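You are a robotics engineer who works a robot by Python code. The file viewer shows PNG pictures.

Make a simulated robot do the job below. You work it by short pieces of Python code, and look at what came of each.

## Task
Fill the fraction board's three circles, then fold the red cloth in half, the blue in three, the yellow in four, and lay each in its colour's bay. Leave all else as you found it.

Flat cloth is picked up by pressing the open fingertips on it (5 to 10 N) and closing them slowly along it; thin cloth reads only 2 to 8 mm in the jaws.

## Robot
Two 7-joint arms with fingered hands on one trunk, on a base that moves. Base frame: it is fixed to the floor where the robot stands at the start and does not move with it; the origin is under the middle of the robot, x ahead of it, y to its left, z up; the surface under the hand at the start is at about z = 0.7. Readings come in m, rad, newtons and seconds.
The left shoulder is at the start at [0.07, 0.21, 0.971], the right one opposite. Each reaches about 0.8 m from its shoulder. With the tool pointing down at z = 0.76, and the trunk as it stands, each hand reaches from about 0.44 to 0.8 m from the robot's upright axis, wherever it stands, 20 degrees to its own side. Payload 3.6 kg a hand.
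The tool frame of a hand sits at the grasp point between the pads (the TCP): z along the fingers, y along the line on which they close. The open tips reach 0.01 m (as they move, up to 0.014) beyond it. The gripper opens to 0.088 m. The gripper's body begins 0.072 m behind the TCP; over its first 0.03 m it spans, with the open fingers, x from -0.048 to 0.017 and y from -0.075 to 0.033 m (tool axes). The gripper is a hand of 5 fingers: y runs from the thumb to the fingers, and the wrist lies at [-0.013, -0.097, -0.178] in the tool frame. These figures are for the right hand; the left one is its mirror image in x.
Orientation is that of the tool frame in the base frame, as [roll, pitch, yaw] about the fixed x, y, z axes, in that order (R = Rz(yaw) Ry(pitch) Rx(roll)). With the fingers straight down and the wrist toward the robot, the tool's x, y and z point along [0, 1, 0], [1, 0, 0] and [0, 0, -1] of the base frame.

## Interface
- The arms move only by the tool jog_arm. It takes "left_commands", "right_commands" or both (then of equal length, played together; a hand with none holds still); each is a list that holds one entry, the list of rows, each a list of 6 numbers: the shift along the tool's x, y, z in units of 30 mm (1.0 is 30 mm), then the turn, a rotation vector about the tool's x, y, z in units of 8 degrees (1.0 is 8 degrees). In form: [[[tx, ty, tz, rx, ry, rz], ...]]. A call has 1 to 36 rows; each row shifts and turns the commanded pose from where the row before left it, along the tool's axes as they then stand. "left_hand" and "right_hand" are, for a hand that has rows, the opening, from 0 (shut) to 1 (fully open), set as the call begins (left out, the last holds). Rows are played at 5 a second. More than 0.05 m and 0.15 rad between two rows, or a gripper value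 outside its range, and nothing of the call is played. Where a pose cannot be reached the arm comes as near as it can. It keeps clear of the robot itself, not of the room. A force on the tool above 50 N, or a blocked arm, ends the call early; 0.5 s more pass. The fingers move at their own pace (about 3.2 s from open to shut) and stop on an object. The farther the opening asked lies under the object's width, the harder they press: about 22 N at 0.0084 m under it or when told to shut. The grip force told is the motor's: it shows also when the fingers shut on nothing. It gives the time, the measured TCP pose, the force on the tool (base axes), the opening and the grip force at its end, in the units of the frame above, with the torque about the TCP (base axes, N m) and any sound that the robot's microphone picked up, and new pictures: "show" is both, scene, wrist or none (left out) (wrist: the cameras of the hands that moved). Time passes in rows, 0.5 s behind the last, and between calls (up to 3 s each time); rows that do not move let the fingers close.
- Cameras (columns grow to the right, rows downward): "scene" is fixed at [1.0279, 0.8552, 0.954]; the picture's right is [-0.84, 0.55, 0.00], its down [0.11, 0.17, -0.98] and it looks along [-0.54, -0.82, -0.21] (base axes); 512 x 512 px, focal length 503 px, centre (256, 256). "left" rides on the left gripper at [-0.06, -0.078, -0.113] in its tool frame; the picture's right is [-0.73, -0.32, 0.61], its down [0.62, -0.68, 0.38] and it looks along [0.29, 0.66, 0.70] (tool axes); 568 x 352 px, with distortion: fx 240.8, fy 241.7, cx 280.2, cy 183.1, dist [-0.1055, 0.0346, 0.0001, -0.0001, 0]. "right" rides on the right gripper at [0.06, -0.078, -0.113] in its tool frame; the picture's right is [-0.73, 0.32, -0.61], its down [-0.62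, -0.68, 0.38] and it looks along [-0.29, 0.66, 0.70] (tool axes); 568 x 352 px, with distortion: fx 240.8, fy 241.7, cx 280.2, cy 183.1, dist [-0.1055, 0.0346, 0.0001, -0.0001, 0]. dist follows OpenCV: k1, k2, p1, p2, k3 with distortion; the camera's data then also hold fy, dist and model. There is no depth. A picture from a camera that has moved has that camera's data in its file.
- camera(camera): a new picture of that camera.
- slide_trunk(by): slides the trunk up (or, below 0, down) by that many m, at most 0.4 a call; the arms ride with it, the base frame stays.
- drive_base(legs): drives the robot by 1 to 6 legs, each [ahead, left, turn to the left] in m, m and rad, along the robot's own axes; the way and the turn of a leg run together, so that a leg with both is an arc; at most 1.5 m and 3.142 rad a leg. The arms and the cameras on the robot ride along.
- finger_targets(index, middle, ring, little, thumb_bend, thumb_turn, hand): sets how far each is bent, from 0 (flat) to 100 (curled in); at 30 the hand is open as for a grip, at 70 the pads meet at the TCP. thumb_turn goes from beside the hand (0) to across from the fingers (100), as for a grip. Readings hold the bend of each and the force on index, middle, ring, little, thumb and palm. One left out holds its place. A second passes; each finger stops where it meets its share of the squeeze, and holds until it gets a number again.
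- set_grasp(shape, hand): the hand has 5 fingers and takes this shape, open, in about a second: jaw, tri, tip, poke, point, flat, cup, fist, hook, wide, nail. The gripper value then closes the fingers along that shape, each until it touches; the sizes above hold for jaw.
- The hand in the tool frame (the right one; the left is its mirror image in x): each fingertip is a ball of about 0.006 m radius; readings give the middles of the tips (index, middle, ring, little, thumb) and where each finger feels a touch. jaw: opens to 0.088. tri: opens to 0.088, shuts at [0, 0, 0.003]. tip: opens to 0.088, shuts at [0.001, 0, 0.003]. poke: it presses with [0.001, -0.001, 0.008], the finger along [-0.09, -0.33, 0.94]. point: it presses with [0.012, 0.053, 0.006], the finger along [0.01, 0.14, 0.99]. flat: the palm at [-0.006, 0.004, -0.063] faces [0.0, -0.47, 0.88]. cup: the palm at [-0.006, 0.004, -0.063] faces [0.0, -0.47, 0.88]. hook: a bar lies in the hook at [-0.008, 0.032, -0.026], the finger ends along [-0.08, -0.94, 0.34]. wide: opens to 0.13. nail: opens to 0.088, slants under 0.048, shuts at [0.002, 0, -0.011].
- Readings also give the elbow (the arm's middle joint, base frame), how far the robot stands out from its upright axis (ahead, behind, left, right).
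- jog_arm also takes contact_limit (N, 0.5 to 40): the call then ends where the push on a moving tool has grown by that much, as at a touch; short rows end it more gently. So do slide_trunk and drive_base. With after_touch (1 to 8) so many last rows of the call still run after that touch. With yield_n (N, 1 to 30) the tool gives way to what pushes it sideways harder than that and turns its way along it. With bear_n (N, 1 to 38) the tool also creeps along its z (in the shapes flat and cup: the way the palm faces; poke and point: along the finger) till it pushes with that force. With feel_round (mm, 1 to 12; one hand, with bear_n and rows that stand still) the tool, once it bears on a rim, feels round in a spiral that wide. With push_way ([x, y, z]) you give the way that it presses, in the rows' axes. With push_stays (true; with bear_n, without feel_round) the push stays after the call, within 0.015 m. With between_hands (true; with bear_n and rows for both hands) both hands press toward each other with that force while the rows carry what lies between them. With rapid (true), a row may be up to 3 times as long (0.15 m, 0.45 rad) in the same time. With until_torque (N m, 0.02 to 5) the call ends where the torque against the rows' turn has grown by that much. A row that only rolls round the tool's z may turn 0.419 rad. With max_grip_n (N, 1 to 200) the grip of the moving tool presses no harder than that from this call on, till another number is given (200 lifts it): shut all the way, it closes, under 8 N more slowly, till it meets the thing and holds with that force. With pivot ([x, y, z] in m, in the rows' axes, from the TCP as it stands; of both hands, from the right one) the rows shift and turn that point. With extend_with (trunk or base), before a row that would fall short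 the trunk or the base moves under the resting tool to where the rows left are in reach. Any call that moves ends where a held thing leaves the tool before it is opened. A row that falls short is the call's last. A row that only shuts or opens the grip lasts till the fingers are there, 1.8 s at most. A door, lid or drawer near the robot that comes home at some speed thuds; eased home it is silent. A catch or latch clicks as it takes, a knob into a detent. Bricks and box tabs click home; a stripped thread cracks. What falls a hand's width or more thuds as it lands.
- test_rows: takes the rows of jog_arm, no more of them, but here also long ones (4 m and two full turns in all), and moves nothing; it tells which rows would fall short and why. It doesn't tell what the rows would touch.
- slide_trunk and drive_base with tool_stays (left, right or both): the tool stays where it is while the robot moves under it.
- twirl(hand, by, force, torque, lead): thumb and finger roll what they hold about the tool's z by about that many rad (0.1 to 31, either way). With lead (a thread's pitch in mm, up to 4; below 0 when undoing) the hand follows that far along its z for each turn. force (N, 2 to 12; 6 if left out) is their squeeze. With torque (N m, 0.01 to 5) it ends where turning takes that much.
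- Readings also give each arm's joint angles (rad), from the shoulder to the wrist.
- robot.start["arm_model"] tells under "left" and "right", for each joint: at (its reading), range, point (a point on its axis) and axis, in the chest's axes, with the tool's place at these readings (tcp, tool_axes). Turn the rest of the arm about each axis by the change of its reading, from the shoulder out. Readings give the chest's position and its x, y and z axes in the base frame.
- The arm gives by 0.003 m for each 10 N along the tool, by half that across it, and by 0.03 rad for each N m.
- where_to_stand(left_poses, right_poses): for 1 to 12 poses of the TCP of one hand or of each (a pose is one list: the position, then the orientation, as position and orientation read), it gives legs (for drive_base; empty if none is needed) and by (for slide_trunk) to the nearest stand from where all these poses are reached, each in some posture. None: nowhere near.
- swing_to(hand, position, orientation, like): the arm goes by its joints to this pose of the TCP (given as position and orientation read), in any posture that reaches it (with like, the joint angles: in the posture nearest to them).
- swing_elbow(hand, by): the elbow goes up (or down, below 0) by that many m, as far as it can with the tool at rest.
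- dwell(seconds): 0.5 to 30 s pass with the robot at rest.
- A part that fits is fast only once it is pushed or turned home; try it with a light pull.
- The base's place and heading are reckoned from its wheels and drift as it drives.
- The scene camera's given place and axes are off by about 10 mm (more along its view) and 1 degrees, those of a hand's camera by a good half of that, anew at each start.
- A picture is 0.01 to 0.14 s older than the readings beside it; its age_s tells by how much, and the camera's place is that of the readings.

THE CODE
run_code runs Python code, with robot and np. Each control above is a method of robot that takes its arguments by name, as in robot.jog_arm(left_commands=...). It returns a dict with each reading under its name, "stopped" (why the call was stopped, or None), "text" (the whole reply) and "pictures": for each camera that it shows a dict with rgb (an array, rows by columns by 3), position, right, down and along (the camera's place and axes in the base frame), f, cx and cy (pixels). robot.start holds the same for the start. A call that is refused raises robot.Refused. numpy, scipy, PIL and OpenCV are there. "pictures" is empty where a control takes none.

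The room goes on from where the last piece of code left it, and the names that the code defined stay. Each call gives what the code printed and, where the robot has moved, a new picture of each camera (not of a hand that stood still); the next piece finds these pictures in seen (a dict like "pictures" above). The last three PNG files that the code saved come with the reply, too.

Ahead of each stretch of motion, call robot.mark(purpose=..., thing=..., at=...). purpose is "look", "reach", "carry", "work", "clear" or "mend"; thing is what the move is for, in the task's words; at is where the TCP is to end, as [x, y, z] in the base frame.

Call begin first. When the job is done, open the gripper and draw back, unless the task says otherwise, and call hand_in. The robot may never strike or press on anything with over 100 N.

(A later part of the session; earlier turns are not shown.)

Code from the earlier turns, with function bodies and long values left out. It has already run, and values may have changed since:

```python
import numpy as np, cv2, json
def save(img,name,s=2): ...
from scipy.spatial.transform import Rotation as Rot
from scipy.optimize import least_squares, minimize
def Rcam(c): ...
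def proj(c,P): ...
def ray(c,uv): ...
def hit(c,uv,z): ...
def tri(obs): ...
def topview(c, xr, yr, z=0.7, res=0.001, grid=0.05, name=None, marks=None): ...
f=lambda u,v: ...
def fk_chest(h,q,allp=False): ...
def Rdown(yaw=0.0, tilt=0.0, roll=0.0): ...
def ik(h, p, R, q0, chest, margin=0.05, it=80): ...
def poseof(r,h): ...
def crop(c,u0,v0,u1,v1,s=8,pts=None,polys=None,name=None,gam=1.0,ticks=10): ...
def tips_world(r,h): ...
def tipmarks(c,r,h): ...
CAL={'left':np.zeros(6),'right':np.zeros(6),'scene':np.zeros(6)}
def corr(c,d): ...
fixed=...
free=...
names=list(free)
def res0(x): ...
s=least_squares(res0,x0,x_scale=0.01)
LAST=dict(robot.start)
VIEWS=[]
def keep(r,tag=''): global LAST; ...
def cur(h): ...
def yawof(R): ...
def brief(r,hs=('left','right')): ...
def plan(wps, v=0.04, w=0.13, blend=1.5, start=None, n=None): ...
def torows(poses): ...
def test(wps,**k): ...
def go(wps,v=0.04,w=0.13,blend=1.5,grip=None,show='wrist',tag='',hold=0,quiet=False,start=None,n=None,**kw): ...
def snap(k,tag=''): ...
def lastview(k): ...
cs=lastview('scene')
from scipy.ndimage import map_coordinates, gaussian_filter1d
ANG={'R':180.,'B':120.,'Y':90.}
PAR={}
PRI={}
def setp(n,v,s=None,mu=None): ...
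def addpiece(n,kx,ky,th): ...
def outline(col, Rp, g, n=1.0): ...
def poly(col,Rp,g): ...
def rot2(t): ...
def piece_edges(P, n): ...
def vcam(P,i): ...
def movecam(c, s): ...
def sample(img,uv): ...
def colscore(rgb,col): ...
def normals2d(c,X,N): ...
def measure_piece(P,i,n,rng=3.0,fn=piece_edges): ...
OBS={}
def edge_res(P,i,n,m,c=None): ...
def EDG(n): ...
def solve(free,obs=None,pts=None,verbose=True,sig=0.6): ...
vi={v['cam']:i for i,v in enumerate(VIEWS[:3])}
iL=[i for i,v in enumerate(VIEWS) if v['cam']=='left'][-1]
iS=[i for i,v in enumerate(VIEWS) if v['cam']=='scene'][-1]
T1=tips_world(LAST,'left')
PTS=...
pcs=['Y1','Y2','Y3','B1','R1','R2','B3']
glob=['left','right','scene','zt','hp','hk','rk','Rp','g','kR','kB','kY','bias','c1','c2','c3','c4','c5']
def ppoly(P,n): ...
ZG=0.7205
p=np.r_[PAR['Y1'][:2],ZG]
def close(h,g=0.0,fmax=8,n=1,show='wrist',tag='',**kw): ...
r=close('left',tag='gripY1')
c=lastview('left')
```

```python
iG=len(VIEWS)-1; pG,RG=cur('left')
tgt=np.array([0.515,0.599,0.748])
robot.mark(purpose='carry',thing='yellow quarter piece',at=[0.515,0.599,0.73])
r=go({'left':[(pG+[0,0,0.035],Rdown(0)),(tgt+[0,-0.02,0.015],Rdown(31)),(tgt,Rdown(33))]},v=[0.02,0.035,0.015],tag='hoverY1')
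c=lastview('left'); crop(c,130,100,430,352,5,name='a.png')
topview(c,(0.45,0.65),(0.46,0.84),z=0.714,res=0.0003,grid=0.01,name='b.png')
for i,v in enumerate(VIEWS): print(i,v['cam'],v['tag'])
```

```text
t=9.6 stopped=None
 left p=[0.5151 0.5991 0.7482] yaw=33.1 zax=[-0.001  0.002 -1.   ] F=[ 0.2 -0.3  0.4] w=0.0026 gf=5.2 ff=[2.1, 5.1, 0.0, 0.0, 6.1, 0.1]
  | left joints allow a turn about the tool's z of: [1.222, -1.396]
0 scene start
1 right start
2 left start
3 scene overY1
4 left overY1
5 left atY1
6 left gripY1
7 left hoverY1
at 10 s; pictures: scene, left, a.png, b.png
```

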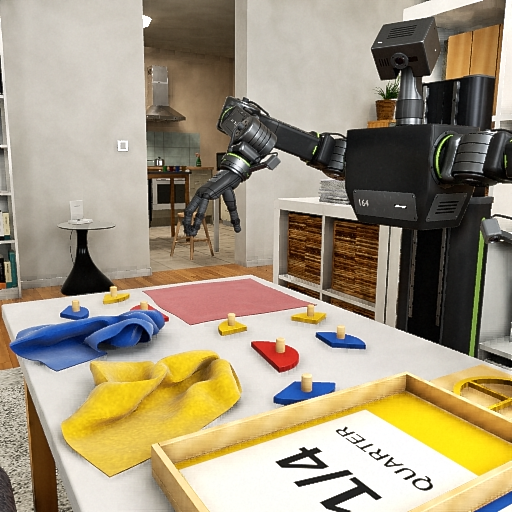

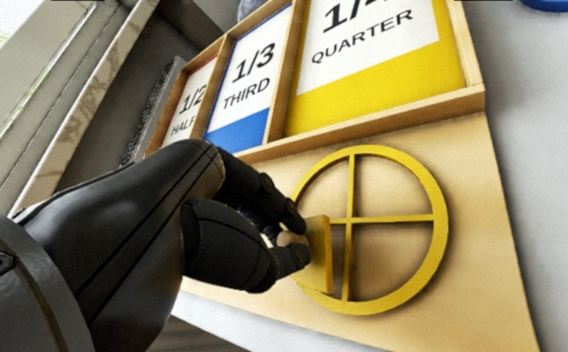

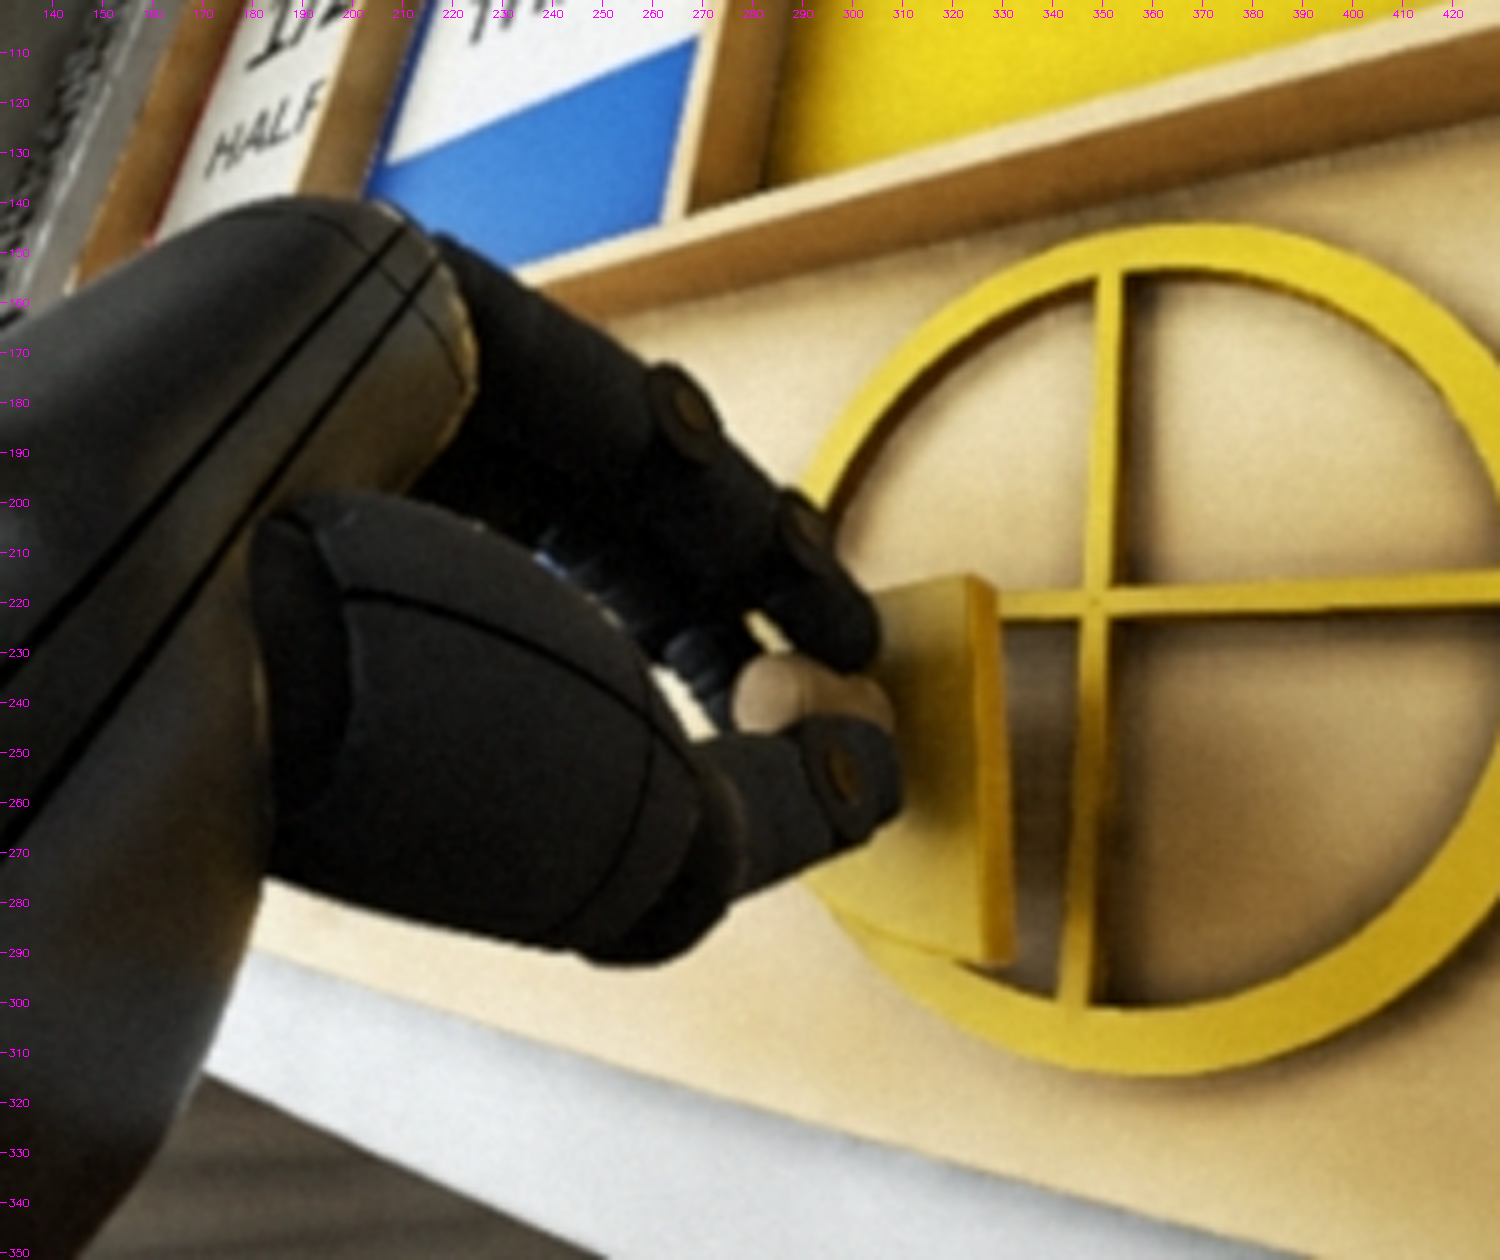

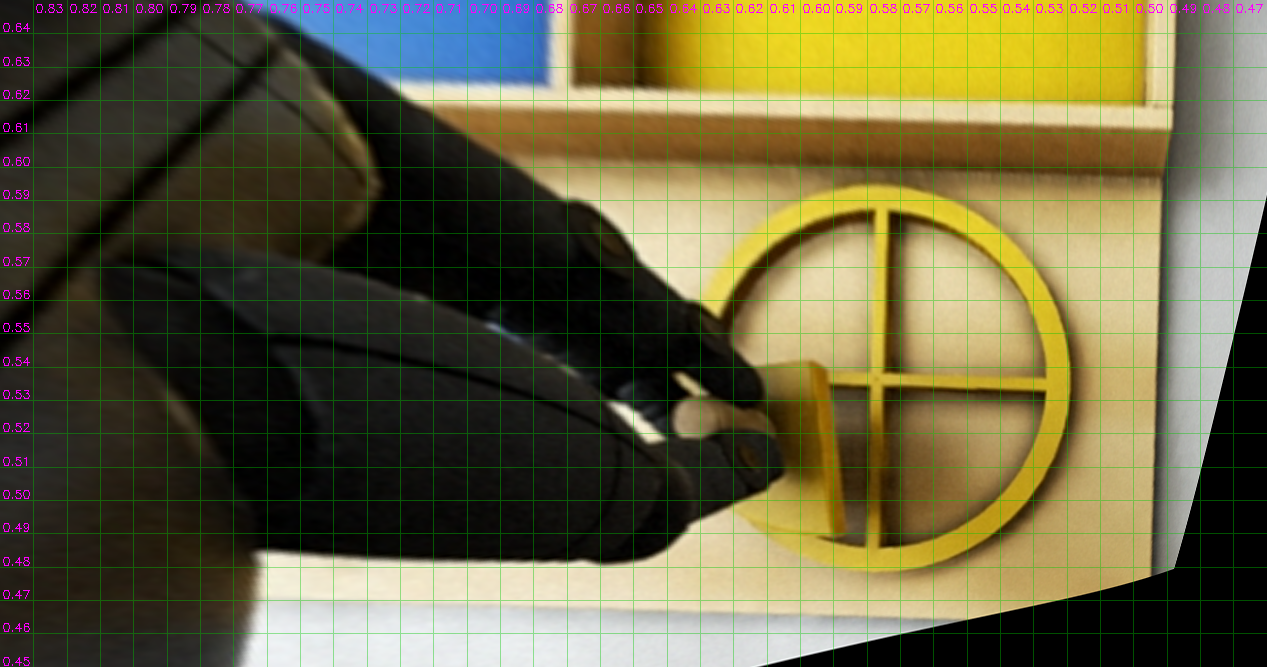

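```python
NSP={'R':2,'B':3,'Y':4}
setp('Ri',0.051,0.003); setp('Ro',0.058,0.003); setp('sw',0.002,0.001); setp('hb',0.008,0.003); setp('hr',0.005,0.002)
setp('CY',[0.536,0.577,np.radians(-2)],[0.02,0.02,0.2]); setp('CB',[0.541,0.745,np.radians(178)],[0.02,0.02,0.2])
def circle_edges(P,n):
    col=n[1]; x,y,th=P[n]; Ri,Ro,sw=P['Ri'][0],P['Ro'][0],P['sw'][0]; K=NSP[col]
    pts=[];nr=[]
    t=np.linspace(0,2*np.pi,49)[:-1]; u=np.c_[np.cos(t),np.sin(t)]; pts.append(Ro*u); nr.append(u)
    s=np.linspace(0.009,0.045,7)[:,None]
    for k in range(K):
        a=2*np.pi*k/K; t=np.linspace(a+0.16,a+2*np.pi/K-0.16,44//K); u=np.c_[np.cos(t),np.sin(t)]; pts.append(Ri*u); nr.append(-u)
        d=np.array([np.cos(a),np.sin(a)]); m=np.array([-d[1],d[0]])
        for sg in(1,-1): pts.append(s*d+sg*sw*m); nr.append(np.tile(sg*m,(len(s),1)))
    M=rot2(th); pts=np.vstack(pts)@M.T+[x,y]; nr=np.vstack(nr)@M.T; z0=P['zt'][0]+P['hb'][0]; o=np.ones((len(pts),1))
    return np.c_[pts,o*(z0+P['hr'][0])],np.c_[pts,o*z0],np.c_[nr,0*o],np.zeros(len(pts))
def peak(g,s,lo,hi,thr):
    gg=np.where((s>=lo)&(s<=hi),g,-1e9); k=int(np.argmax(gg))
    if gg[k]<thr or k==0 or k==len(s)-1 or g[k-1]>g[k] or g[k+1]>g[k]: return None
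    return s[k]+0.25*0.5*(g[k-1]-g[k+1])/(g[k-1]-2*g[k]+g[k+1]-1e-9)
def measure_circle(P,i,n,rng=2.0,excl=None):
    c=vcam(P,i); img=VIEWS[i]['c']['rgb']; top,bot,N,_=circle_edges(P,n); col=n[1]; H,W=img.shape[:2]
    near=((c['position']-top)*N).sum(1)>0
    uv,nn=normals2d(c,top,N); ub=proj(c,bot); wd=((ub-uv)*nn).sum(1)
    s=np.arange(-8,8.01,0.25); prof=sample(img,uv[:,None]+s[None,:,None]*nn[:,None]); cs=colscore(prof,col)
    lum=prof@[0.3,0.55,0.15]; ch=prof[...,{'Y':2,'B':0,'R':1}[col]]; out=[]
    for j in range(len(top)):
        if not(8<uv[j,0]<W-9 and 8<uv[j,1]<H-9): continue
        if excl is not None and excl(uv[j]): continue
        if near[j] and wd[j]>1.8:
            d=peak(-gaussian_filter1d(prof[j].max(1),2,order=1)*4,s,-rng,rng,15); kind=2
        elif (not near[j]) or wd[j]<0.3:
            d=peak(gaussian_filter1d(ch[j],2,order=1)*4,s,-rng,rng,10); kind=0
        else: continue
        if d is None: continue
        k=int(round((d+8)*4))
        if prof[j,k-6].max()<100 or cs[j,k-6]<{'Y':0.22,'B':0.08,'R':0.1}[col]: continue
        if kind==0 and prof[j,min(k+8,len(s)-1)].max()<80: continue
        if kind==2 and prof[j,min(k+int(4*wd[j])+12,len(s)-1)].max()<50: continue
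        out.append((j,0,*(uv[j]+d*nn[j]),*nn[j],kind))
    return np.array(out).reshape(-1,7)
def cpoly(P,n):
    col=n[1]; x,y,th=P[n]; K=NSP[col]; z=P['zt'][0]+P['hb'][0]+P['hr'][0]; t=np.linspace(0,6.283,60)
    out=[np.c_[x+P['Ro'][0]*np.cos(t),y+P['Ro'][0]*np.sin(t),0*t+z]]
    for k in range(K):
        q=poly(col,P['Ri'][0],P['sw'][0])@rot2(th+2*np.pi*(k+0.5)/K).T+[x,y]; out.append(np.c_[q,np.full(len(q),z)])
    return out
def addview(i):
    if VIEWS[i]['cam']!='scene' and 'v%d'%i not in PAR: setp('v%d'%i,np.zeros(6),[0.0006]*3+[0.002]*3)
for i in (5,7): addview(i)
c=vcam(PAR,4); q=hit(c,(265,139.5),0.725); addpiece('B2',q[0],q[1],100); print(q)
pcs=['Y1','Y2','Y3','B1','B2','R1','R2','B3']
ex7=lambda uv: 285<uv[0]<336 and 208<uv[1]<300
glob2=glob+['Ri','Ro','sw','hb','hr']
PRI['hb']=(np.array([0.008]),np.array([0.003])); PRI['hr']=(np.array([0.005]),np.array([0.0005]))
for it,rng in enumerate((4,2.5,1.5)):
    for i in (0,1,2,4,5):
        for n in pcs: OBS[(i,n)]=measure_piece(PAR,i,n,rng)
    for i,n in ((0,'CY'),(2,'CY'),(4,'CY'),(7,'CY'),(2,'CB')): OBS[(i,n)]=measure_circle(PAR,i,n,min(rng,2.5),ex7 if i==7 else None)
    solve(glob2+pcs+['CY','CB']+[k for k in PAR if k[0]=='v'],verbose=(it==2))
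c=vcam(PAR,7); crop(c,260,130,470,330,6,polys=[proj(c,q) for q in cpoly(PAR,'CY')],pts=OBS[(7,'CY')][:,2:4],name='a.png')
c=vcam(PAR,2); crop(c,130,270,290,352,8,polys=[proj(c,q) for q in cpoly(PAR,'CY')+cpoly(PAR,'CB')],name='b.png')
c=vcam(PAR,7); crop(c,265,200,345,305,12,name='c.png',gam=0.7)
```

```text
[0.698  0.4326 0.725 ]
left [-0.0057 -0.0082  0.004   0.0069 -0.0029  0.0026] +- [0.0006 0.0006 0.0008 0.0024 0.0021 0.0019]
right [-0.003   0.0063  0.0057 -0.0045  0.0073  0.0001] +- [0.0011 0.0014 0.0013 0.0054 0.0041 0.0031]
scene [-0.0136 -0.001   0.0056 -0.0316 -0.0013  0.0116] +- [0.0021 0.001  0.0022 0.001  0.0027 0.0008]
zt [0.7009] +- [0.0008]
hp [0.0069] +- [0.0002]
hk [0.0176] +- [0.0004]
rk [0.0057] +- [0.0001]
Rp [0.0493] +- [0.0002]
g [0.003] +- [0.0002]
kR [0.0267] +- [0.0004]
kB [0.0293] +- [0.0003]
kY [0.0295] +- [0.0003]
bias [-0.1571 -0.2767 -0.0868] +- [0.0761 0.0909 0.0706]
c1 [0.6988 0.1385] +- [0.0013 0.001 ]
c2 [0.4489 0.1533] +- [0.0009 0.0009]
c3 [ 0.6863 -0.1071] +- [0.0016 0.0018]
c4 [0.9293 0.466 ] +- [0.0017 0.0015]
c5 [0.919  0.2192] +- [0.0017 0.0018]
Ri [0.0503] +- [0.0003]
Ro [0.0585] +- [0.0003]
sw [0.0019] +- [0.0001]
hb [0.008] +- [0.0006]
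hr [0.005] +- [0.0005]
Y1 [0.525  0.4233 1.7303] +- [0.0006 0.0006 0.0062]
Y2 [ 0.516   0.2169 -1.8288] +- [0.0007 0.0006 0.0104]
Y3 [ 0.6543  0.1926 -0.7414] +- [0.0009 0.0007 0.0076]
B1 [0.5483 0.3248 3.4758] +- [0.0007 0.0005 0.0039]
B2 [0.6998 0.4349 1.4744] +- [0.001  0.0007 0.0063]
R1 [0.655  0.3231 2.9336] +- [0.0009 0.0006 0.0051]
R2 [0.7444 0.0536 0.0043] +- [0.0012 0.0009 0.0072]
B3 [ 0.8404 -0.0106  3.1362] +- [0.0015 0.0013 0.0143]
CY [ 0.5366  0.5762 -0.0286] +- [0.0008 0.0008 0.0045]
CB [0.5409 0.7432 3.0258] +- [0.0013 0.0015 0.0904]
v1 [-0.      0.0001  0.0001 -0.0001  0.0002  0.    ] +- [0.0006 0.0006 0.0006 0.002  0.002  0.002 ]
v2 [ 0.0004 -0.0003  0.0001 -0.0004  0.0003 -0.0006] +- [0.0005 0.0005 0.0005 0.0015 0.0015 0.0013]
v4 [-0.0004  0.0001 -0.0003 -0.0002 -0.0001  0.0009] +- [0.0004 0.0004 0.0004 0.0014 0.0015 0.0013]
v5 [-0.0005  0.0001  0.0002 -0.0002  0.     -0.0005] +- [0.0004 0.0004 0.0004 0.0014 0.0015 0.0014]
v7 [ 0.0004 -0.      0.0001  0.0009 -0.0003  0.0002] +- [0.0005 0.0005 0.0005 0.0019 0.0018 0.002 ]
{(0, 'Y1'): (37, 0.45), (0, 'Y2'): (34, 0.43), (0, 'Y3'): (35, 0.44), (0, 'B1'): (42, 0.17), (0, 'R1'): (53, 0.19), (0, 'R2'): (11, 0.13), (0, 'B3'): (35, 0.16), (1, 'Y3'): (31, 0.3), (1, 'R2'): (48, 0.09), (1, 'B3'): (39, 0.09), (2, 'Y1'): (40, 0.29), (2, 'Y2'): (44, 0.66), (2, 'Y3'): (33, 0.23), (2, 'B1'): (48, 0.14), (2, 'R1'): (49, 0.14), (2, 'R2'): (37, 0.27), (4, 'Y1'): (33, 0.43), (4, 'Y3'): (27, 0.4), (4, 'B1'): (45, 0.26), (4, 'R1'): (51, 0.17), (0, 'B2'): (28, 0.25), (2, 'B2'): (17, 0.14), (4, 'B2'): (37, 0.15), (5, 'Y1'): (17, 0.43), (5, 'B1'): (33, 0.19), (5, 'B2'): (36, 0.15), (5, 'R1'): (51, 0.18), (0, 'CY'): (48, 0.63), (2, 'CY'): (4, 0.74), (4, 'CY'): (5, 0.54), (7, 'CY'): (63, 0.55), (2, 'CB'): (18, 0.17)}
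at 10 s; pictures: a.png, b.png, c.png
```

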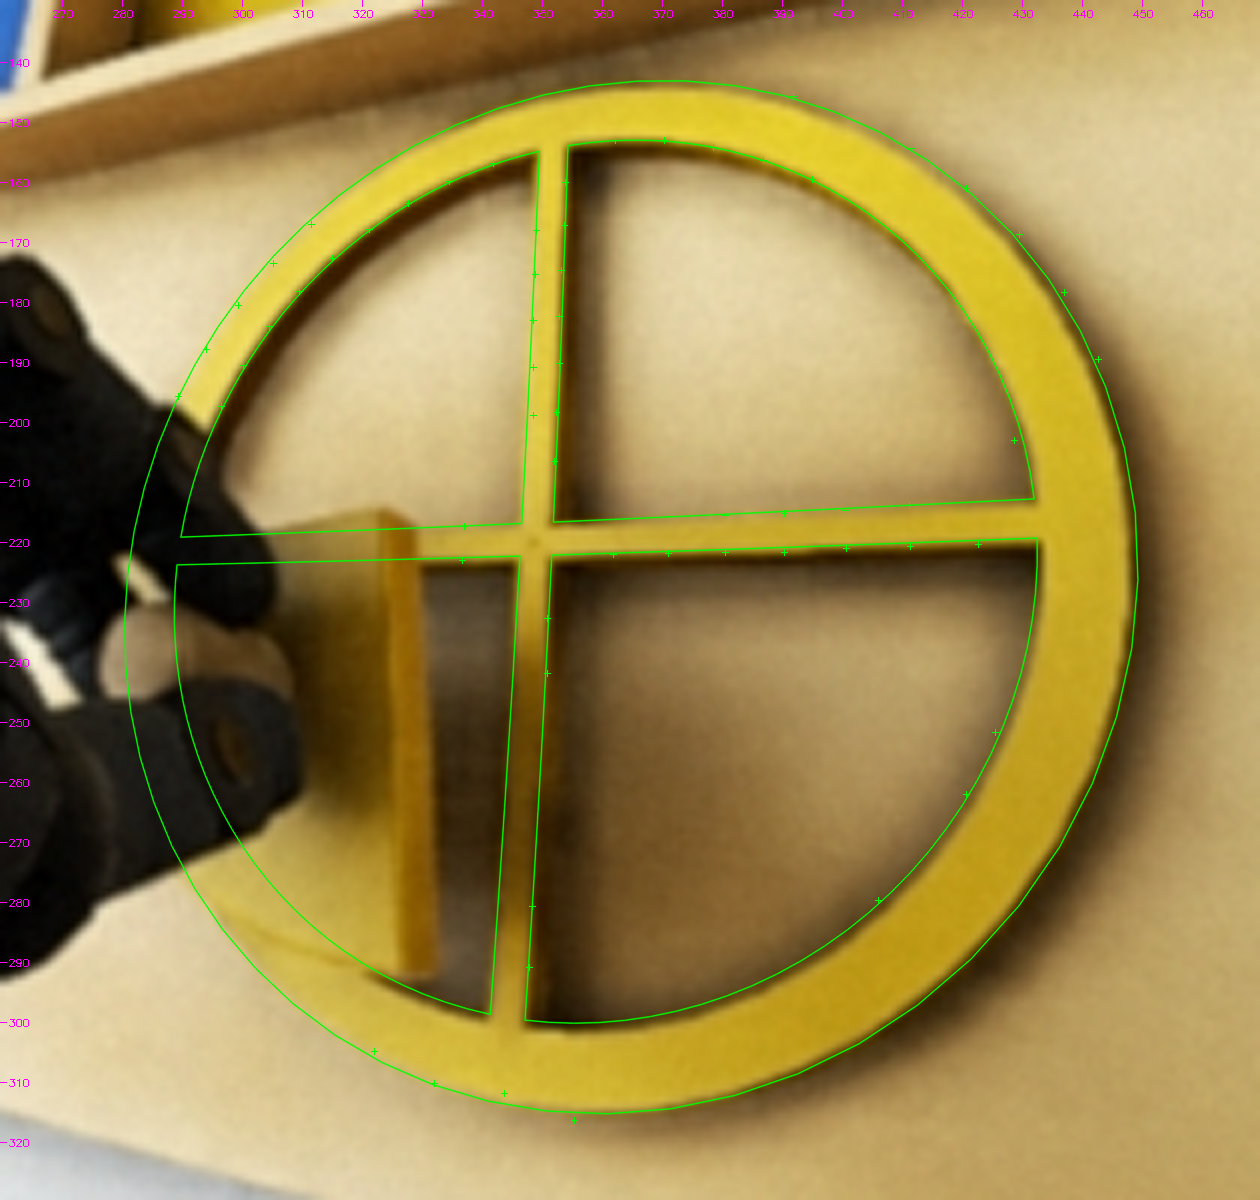

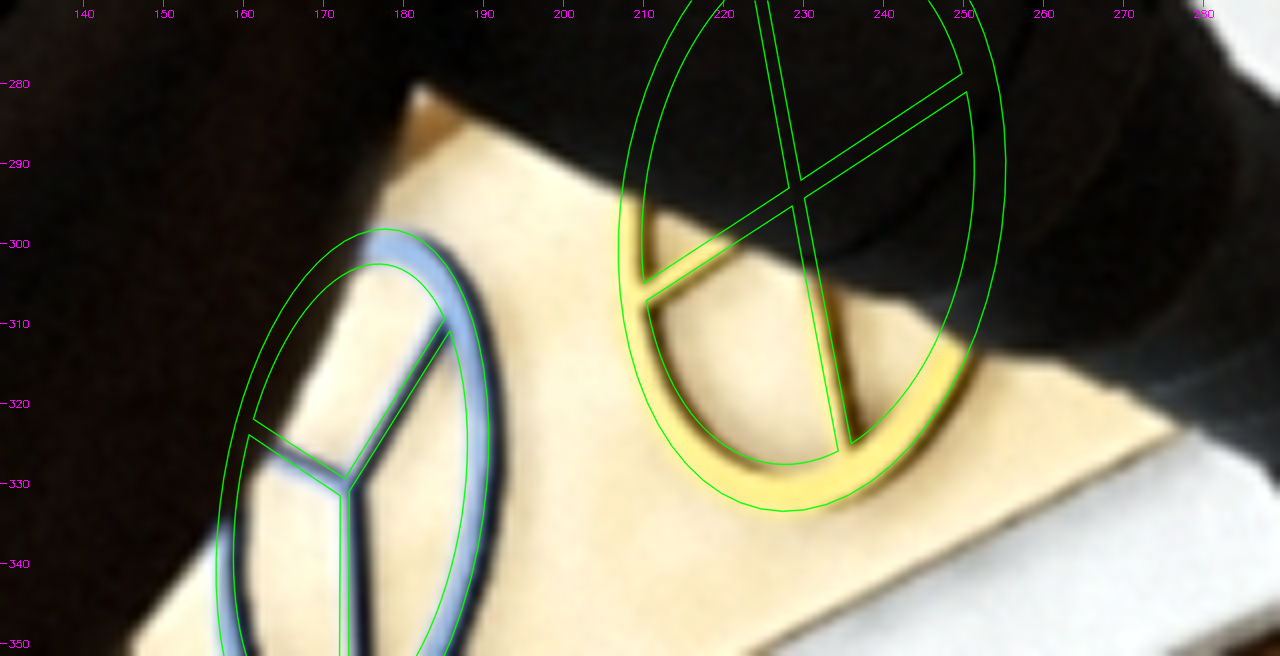

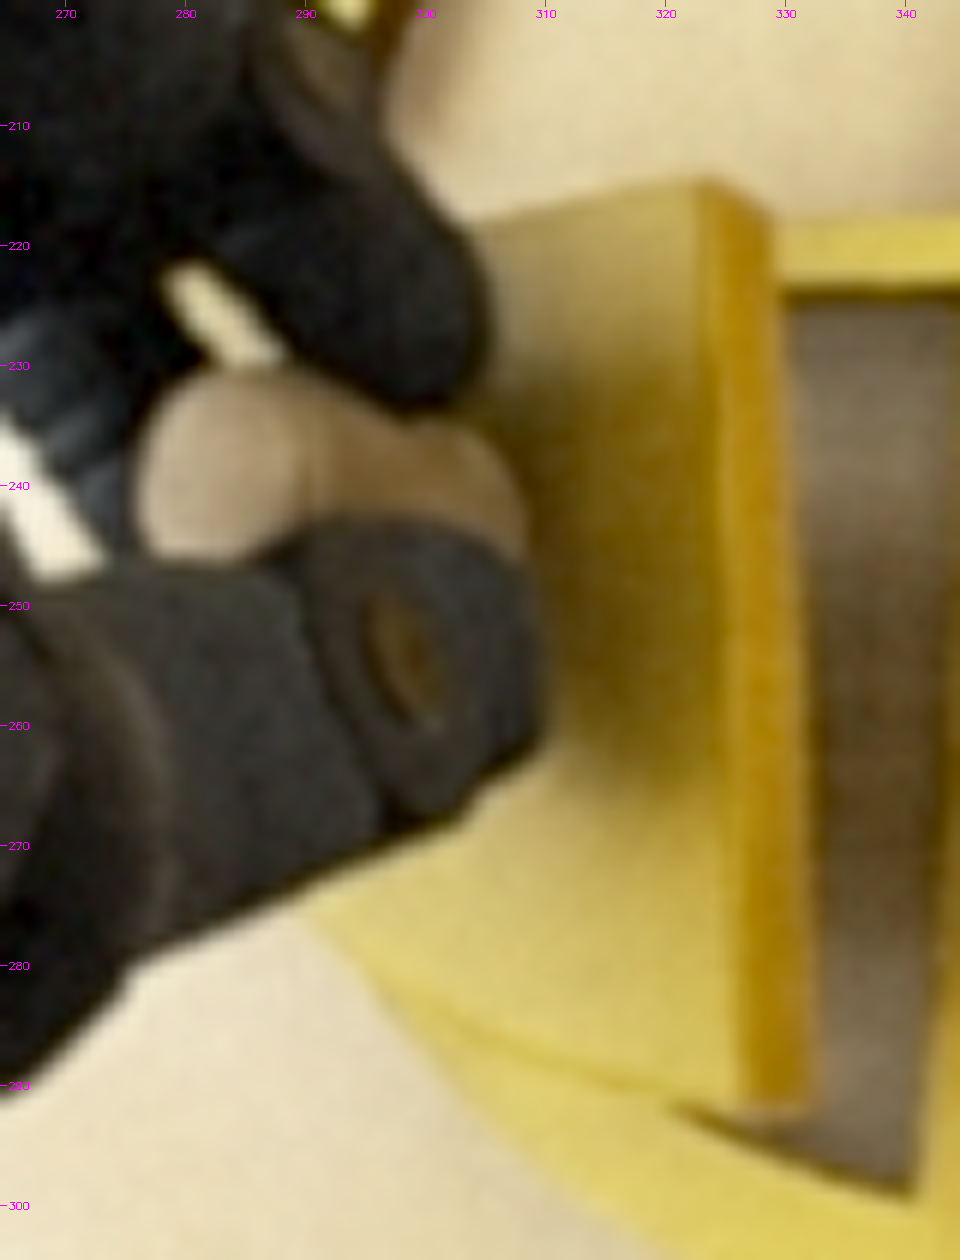

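```python
def local_pts(col,P=PAR):
    Rp,g,k,hp,hk=P['Rp'][0],P['g'][0],P['k'+col][0],P['hp'][0],P['hk'][0]
    A=np.radians(ANG[col])/2; a=A-np.arcsin(g/Rp); ap=g/np.sin(A)-k; e=np.array([Rp*np.cos(a)-k,Rp*np.sin(a)])
    return {'At':[ap,0,hp],'Ab':[ap,0,0],'Pt':[e[0],e[1],hp],'Pb':[e[0],e[1],0],'Mt':[e[0],-e[1],hp],'Mb':[e[0],-e[1],0],'K':[0,0,hp+hk]}
def local_curves(col,P=PAR):
    q=poly(col,P['Rp'][0],P['g'][0])-[P['k'+col][0],0]; t=np.linspace(0,2*np.pi,25); kn=P['rk'][0]*np.c_[np.cos(t),np.sin(t)]
    hp,hk=P['hp'][0],P['hk'][0]; z=lambda q,h:np.c_[q,np.full(len(q),h)]
    return {'top':z(q,hp),'bot':z(q,0),'ktop':z(kn,hp+hk),'kbot':z(kn,hp)}
def pose6(x): return x[:3],Rot.from_rotvec([x[3],x[4],0]).as_matrix()@Rot.from_euler('z',x[5]).as_matrix()
def dist_poly(pl,p):
    a=pl[:-1];d=pl[1:]-a; t=np.clip(((p-a)*d).sum(1)/((d*d).sum(1)+1e-12),0,1); e=p-(a+t[:,None]*d); j=np.argmin((e*e).sum(1))
    return np.sign(d[j,0]*e[j,1]-d[j,1]*e[j,0])*np.linalg.norm(e[j])
def fit_held(c,col,x0,pts,crv,sp=(0.001,0.001,0.001,0.08,0.08,0.3)):
    LP=local_pts(col); LC=local_curves(col)
    def res(x):
        t,R=pose6(x); r=[(x-x0)/sp]
        for k,uv in pts.items(): r.append((proj(c,t+R@LP[k])-uv)/0.5)
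        for k,l in crv.items():
            pl=proj(c,t+LC[k]@R.T); r.append([dist_poly(pl,np.array(u,float))/0.5 for u in l])
        return np.concatenate(r)
    s=least_squares(res,x0,x_scale=sp); sd=np.sqrt(np.diag(np.linalg.inv(s.jac.T@s.jac)))
    print('pos',s.x[:3],'tilt/yaw deg',np.degrees(s.x[3:]),'sd',sd[:3],np.degrees(sd[3:]),'res',np.round(s.fun,1)); return s.x
def heldpolys(c,col,x):
    t,R=pose6(x); return [proj(c,t+q@R.T) for q in local_curves(col).values()]
c=vcam(PAR,7); p,R=cur('left')
x0=np.r_[p[:2],p[2]-0.0211,0,0,PAR['Y1'][2]+np.radians(33)]
xh=fit_held(c,'Y',x0,{'At':(323.2,214.3),'Ab':(328.8,217.8),'Pt':(326.3,291.5),'Pb':(332.3,291.3),'K':(283.2,240.0)},{'top':[(305,218.2),(314,216),(300,283),(310,287.8),(320,290.8)],'kbot':[(308.5,243),(303,234.8)]})
c2=snap('left','hoverY1b'); addview(8); PAR['v8']=PAR['v7'].copy()
crop(vcam(PAR,8),265,200,345,305,12,polys=heldpolys(c,'Y',xh),name='c.png',gam=0.7)
```

```text
pos [0.5159 0.6006 0.7251] tilt/yaw deg [ -2.8507  -0.5905 141.223 ] sd [0.0002 0.0004 0.0005] [1.4336 0.8416 0.5969] res [ 0.8  1.5 -2.  -0.6 -0.1  0.5  0.8 -1.1  0.5 -2.4 -0.  -0.   0.1  1.4  0.8 -0.8 -0.7 -0.3 -0.4 -0.4  0.2  1.1  3.2]
at 10 s; pictures: c.png
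```

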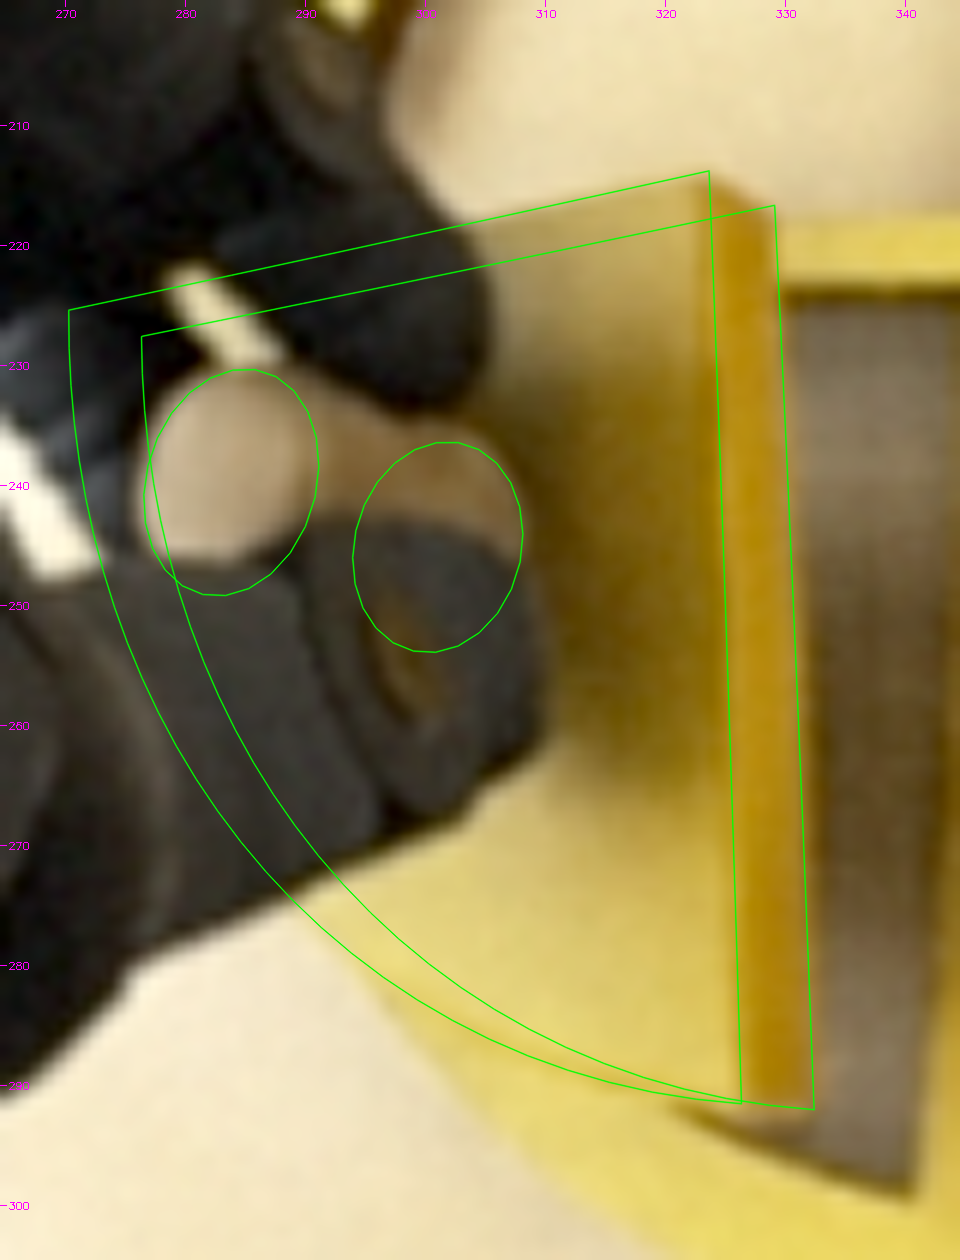

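```python
def slotpose(n,k,P=PAR):
    x,y,th=P[n]; a=th+2*np.pi*(k+0.5)/NSP[n[1]]; kk=P['k'+n[1]][0]
    return np.array([x+kk*np.cos(a),y+kk*np.sin(a),P['zt'][0]+P['hb'][0]]),a
def hand_for(h,xh,pos,a,tilt=0.5):
    xx=np.array(xh); xx[3:5]*=tilt; t,Rp_=pose6(xx); p,R=cur(h)
    D=Rot.from_euler('z',a).as_matrix()@Rp_.T
    return pos+D@(p-t),D@R
xh=fit_held(c,'Y',x0,{'At':(323.6,214.0),'Ab':(329.0,217.6),'Pt':(326.3,291.8),'Pb':(332.5,291.6),'K':(283.2,240.0)},{'top':[(305,218.2),(314,216),(300,283.3),(310,288),(320,291)],'kbot':[(308.5,243)]},sp=(0.001,0.001,0.0002,0.05,0.05,0.3))
sp_,a=slotpose('CY',1); print(sp_,np.degrees(a))
pt,Rt=hand_for('left',xh,sp_+[0,0,0.0085],a); print(pt,yawof(Rt))
r=go({'left':[(pt,Rt)]},v=0.008,w=0.06,tag='nearY1')
i=len(VIEWS)-1; addview(i); c=vcam(PAR,i)
xn=np.r_[sp_+[0,0,0.0085],xh[3:5]*0.5,a]
crop(c,265,190,375,320,9,polys=heldpolys(c,'Y',xn)[:1]+[proj(c,q) for q in cpoly(PAR,'CY')],name='c.png',gam=0.7)
crop(c,265,190,375,320,9,name='b.png',gam=0.7)
```

```text
pos [0.5153 0.5998 0.7269] tilt/yaw deg [ -1.7838   0.6279 142.1447] sd [0.0002 0.0003 0.0002] [1.2259 0.7815 0.5724] res [ 0.2  0.7 -1.  -0.6  0.2  0.6  0.1 -0.9 -0.1 -1.9  1.   0.1  0.4  2.   0.5 -1.7 -0.7 -0.5 -1.5 -1.2 -0.2  1.5]
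[0.5163 0.5976 0.7089] 133.36148293158703
[0.5158 0.5966 0.7387] 24.293366451964943
t=11.2 stopped=None
 left p=[0.5162 0.5965 0.7393] yaw=24.3 zax=[ 0.008  0.015 -1.   ] F=[0.2 0.1 0.2] w=0.0026 gf=6.1 ff=[2.1, 5.5, 0.0, 0.0, 6.3, 0.0]
  | left joints allow a turn about the tool's z of: [1.222, -1.571]
at 11 s; pictures: scene, left, c.png, b.png
```

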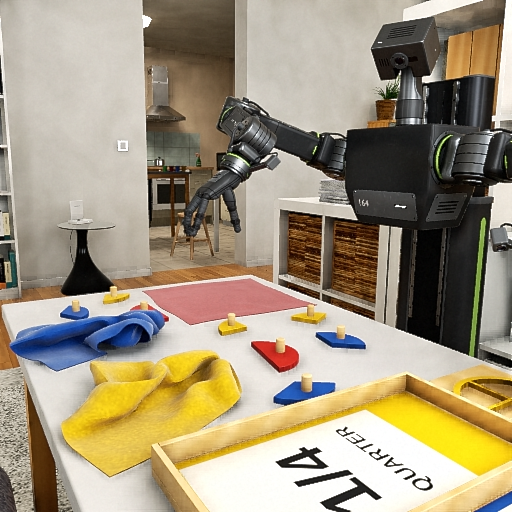

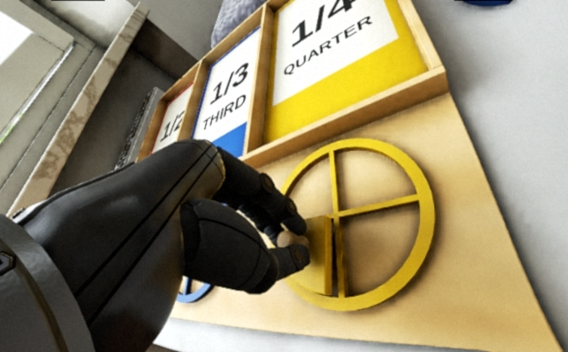

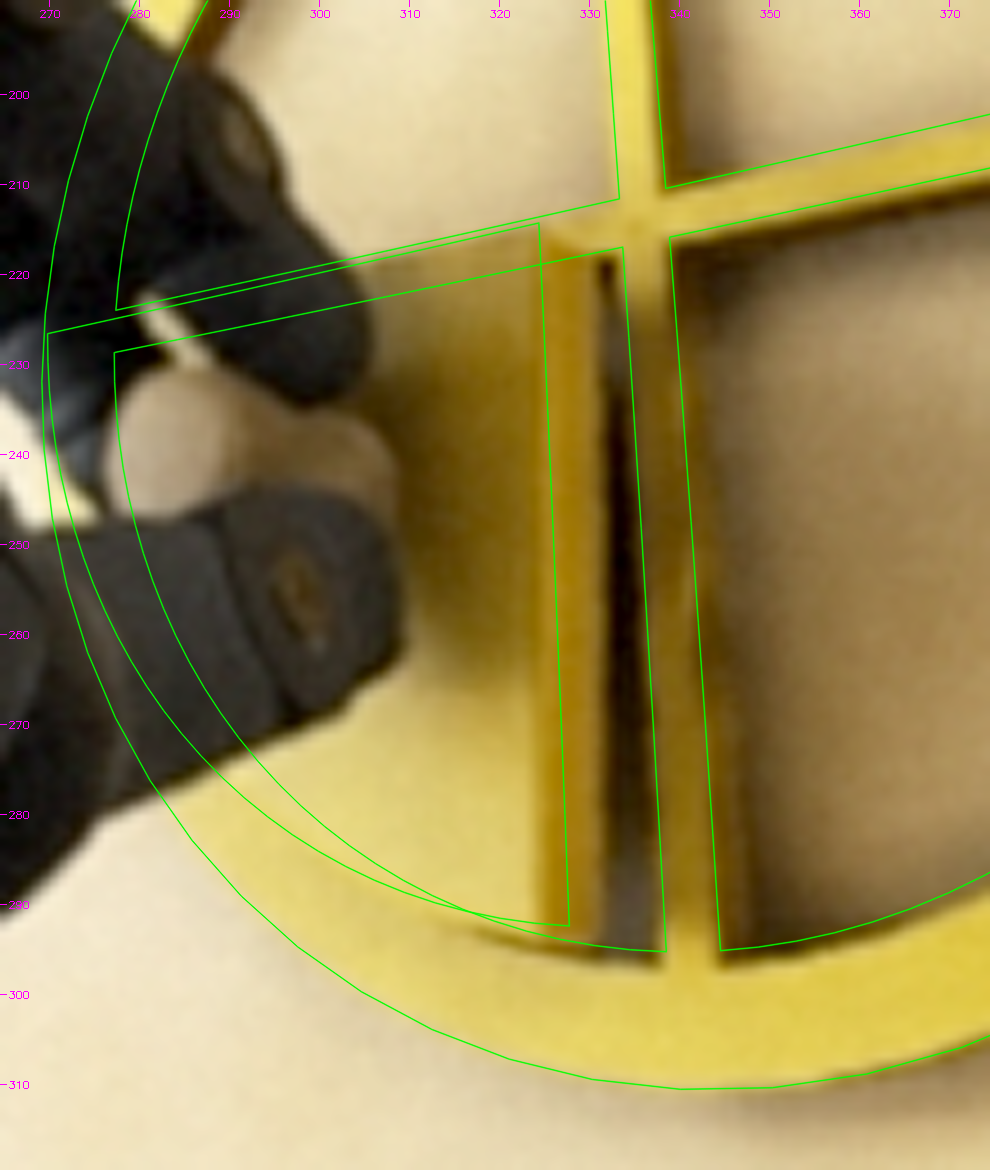

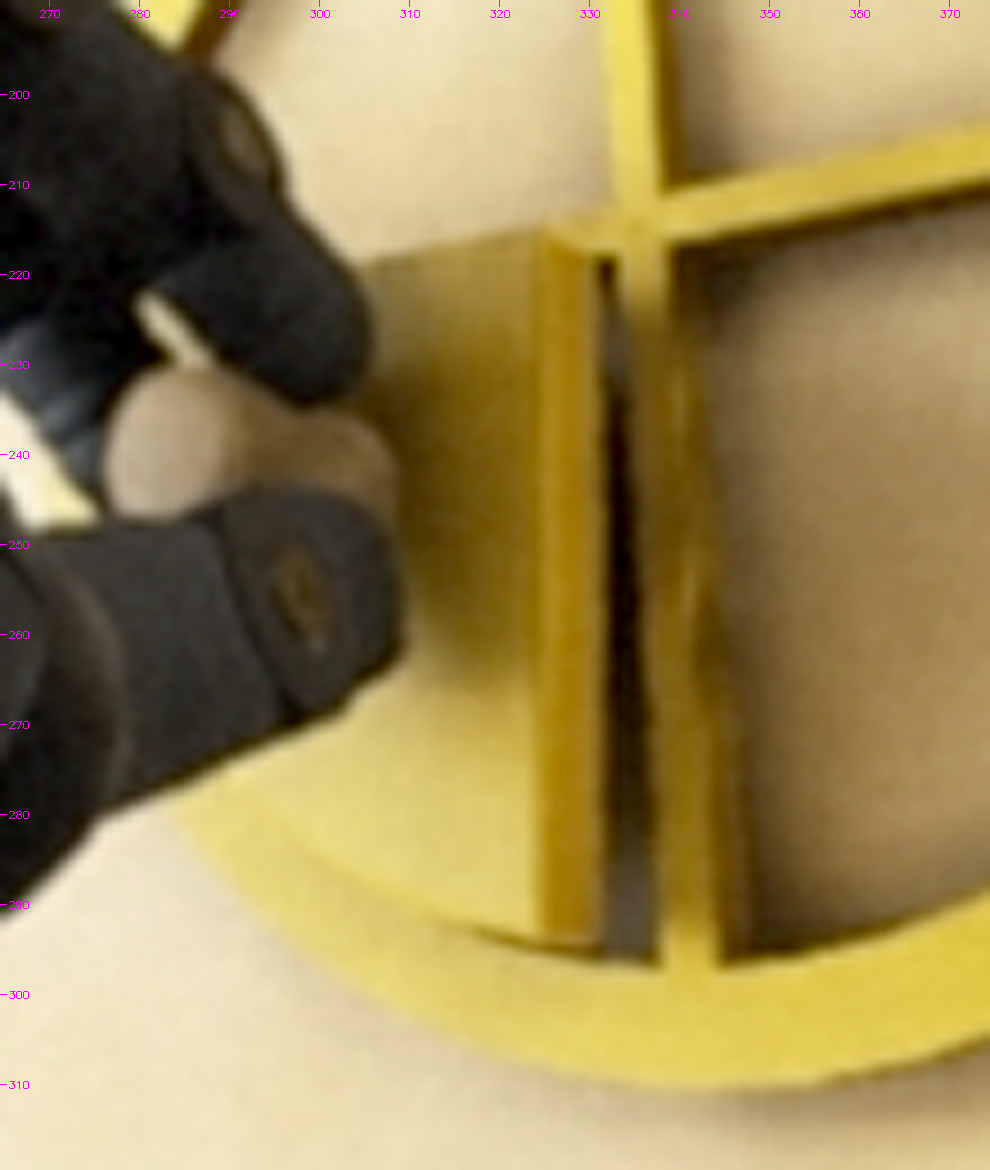

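```python
p,R=cur('left'); Rn=Rot.from_euler('z',2.3,degrees=True).as_matrix()@R
r=go({'left':[(p+[0,0,-0.002],Rn),(p+[0,0,-0.0097],Rn)]},v=0.004,w=0.05,blend=1.0,contact_limit=4,tag='inY1')
i=len(VIEWS)-1; addview(i); c=vcam(PAR,i)
xn=np.r_[sp_,0,0,a]
crop(c,250,180,375,320,8,polys=heldpolys(c,'Y',xn)[:1]+[proj(c,q) for q in cpoly(PAR,'CY')],name='c.png',gam=0.7)
crop(c,250,180,375,320,8,name='b.png',gam=0.7)
```

```text
t=12.4 stopped=None
 left p=[0.516  0.5966 0.7302] yaw=26.7 zax=[ 0.005  0.013 -1.   ] F=[-0.3  0.1  0.1] w=0.0026 gf=6.2 ff=[2.0, 5.4, 0.0, 0.0, 6.4, 0.0]
  | left joints allow a turn about the tool's z of: [1.222, -1.571]
at 12 s; pictures: scene, left, c.png, b.png
```

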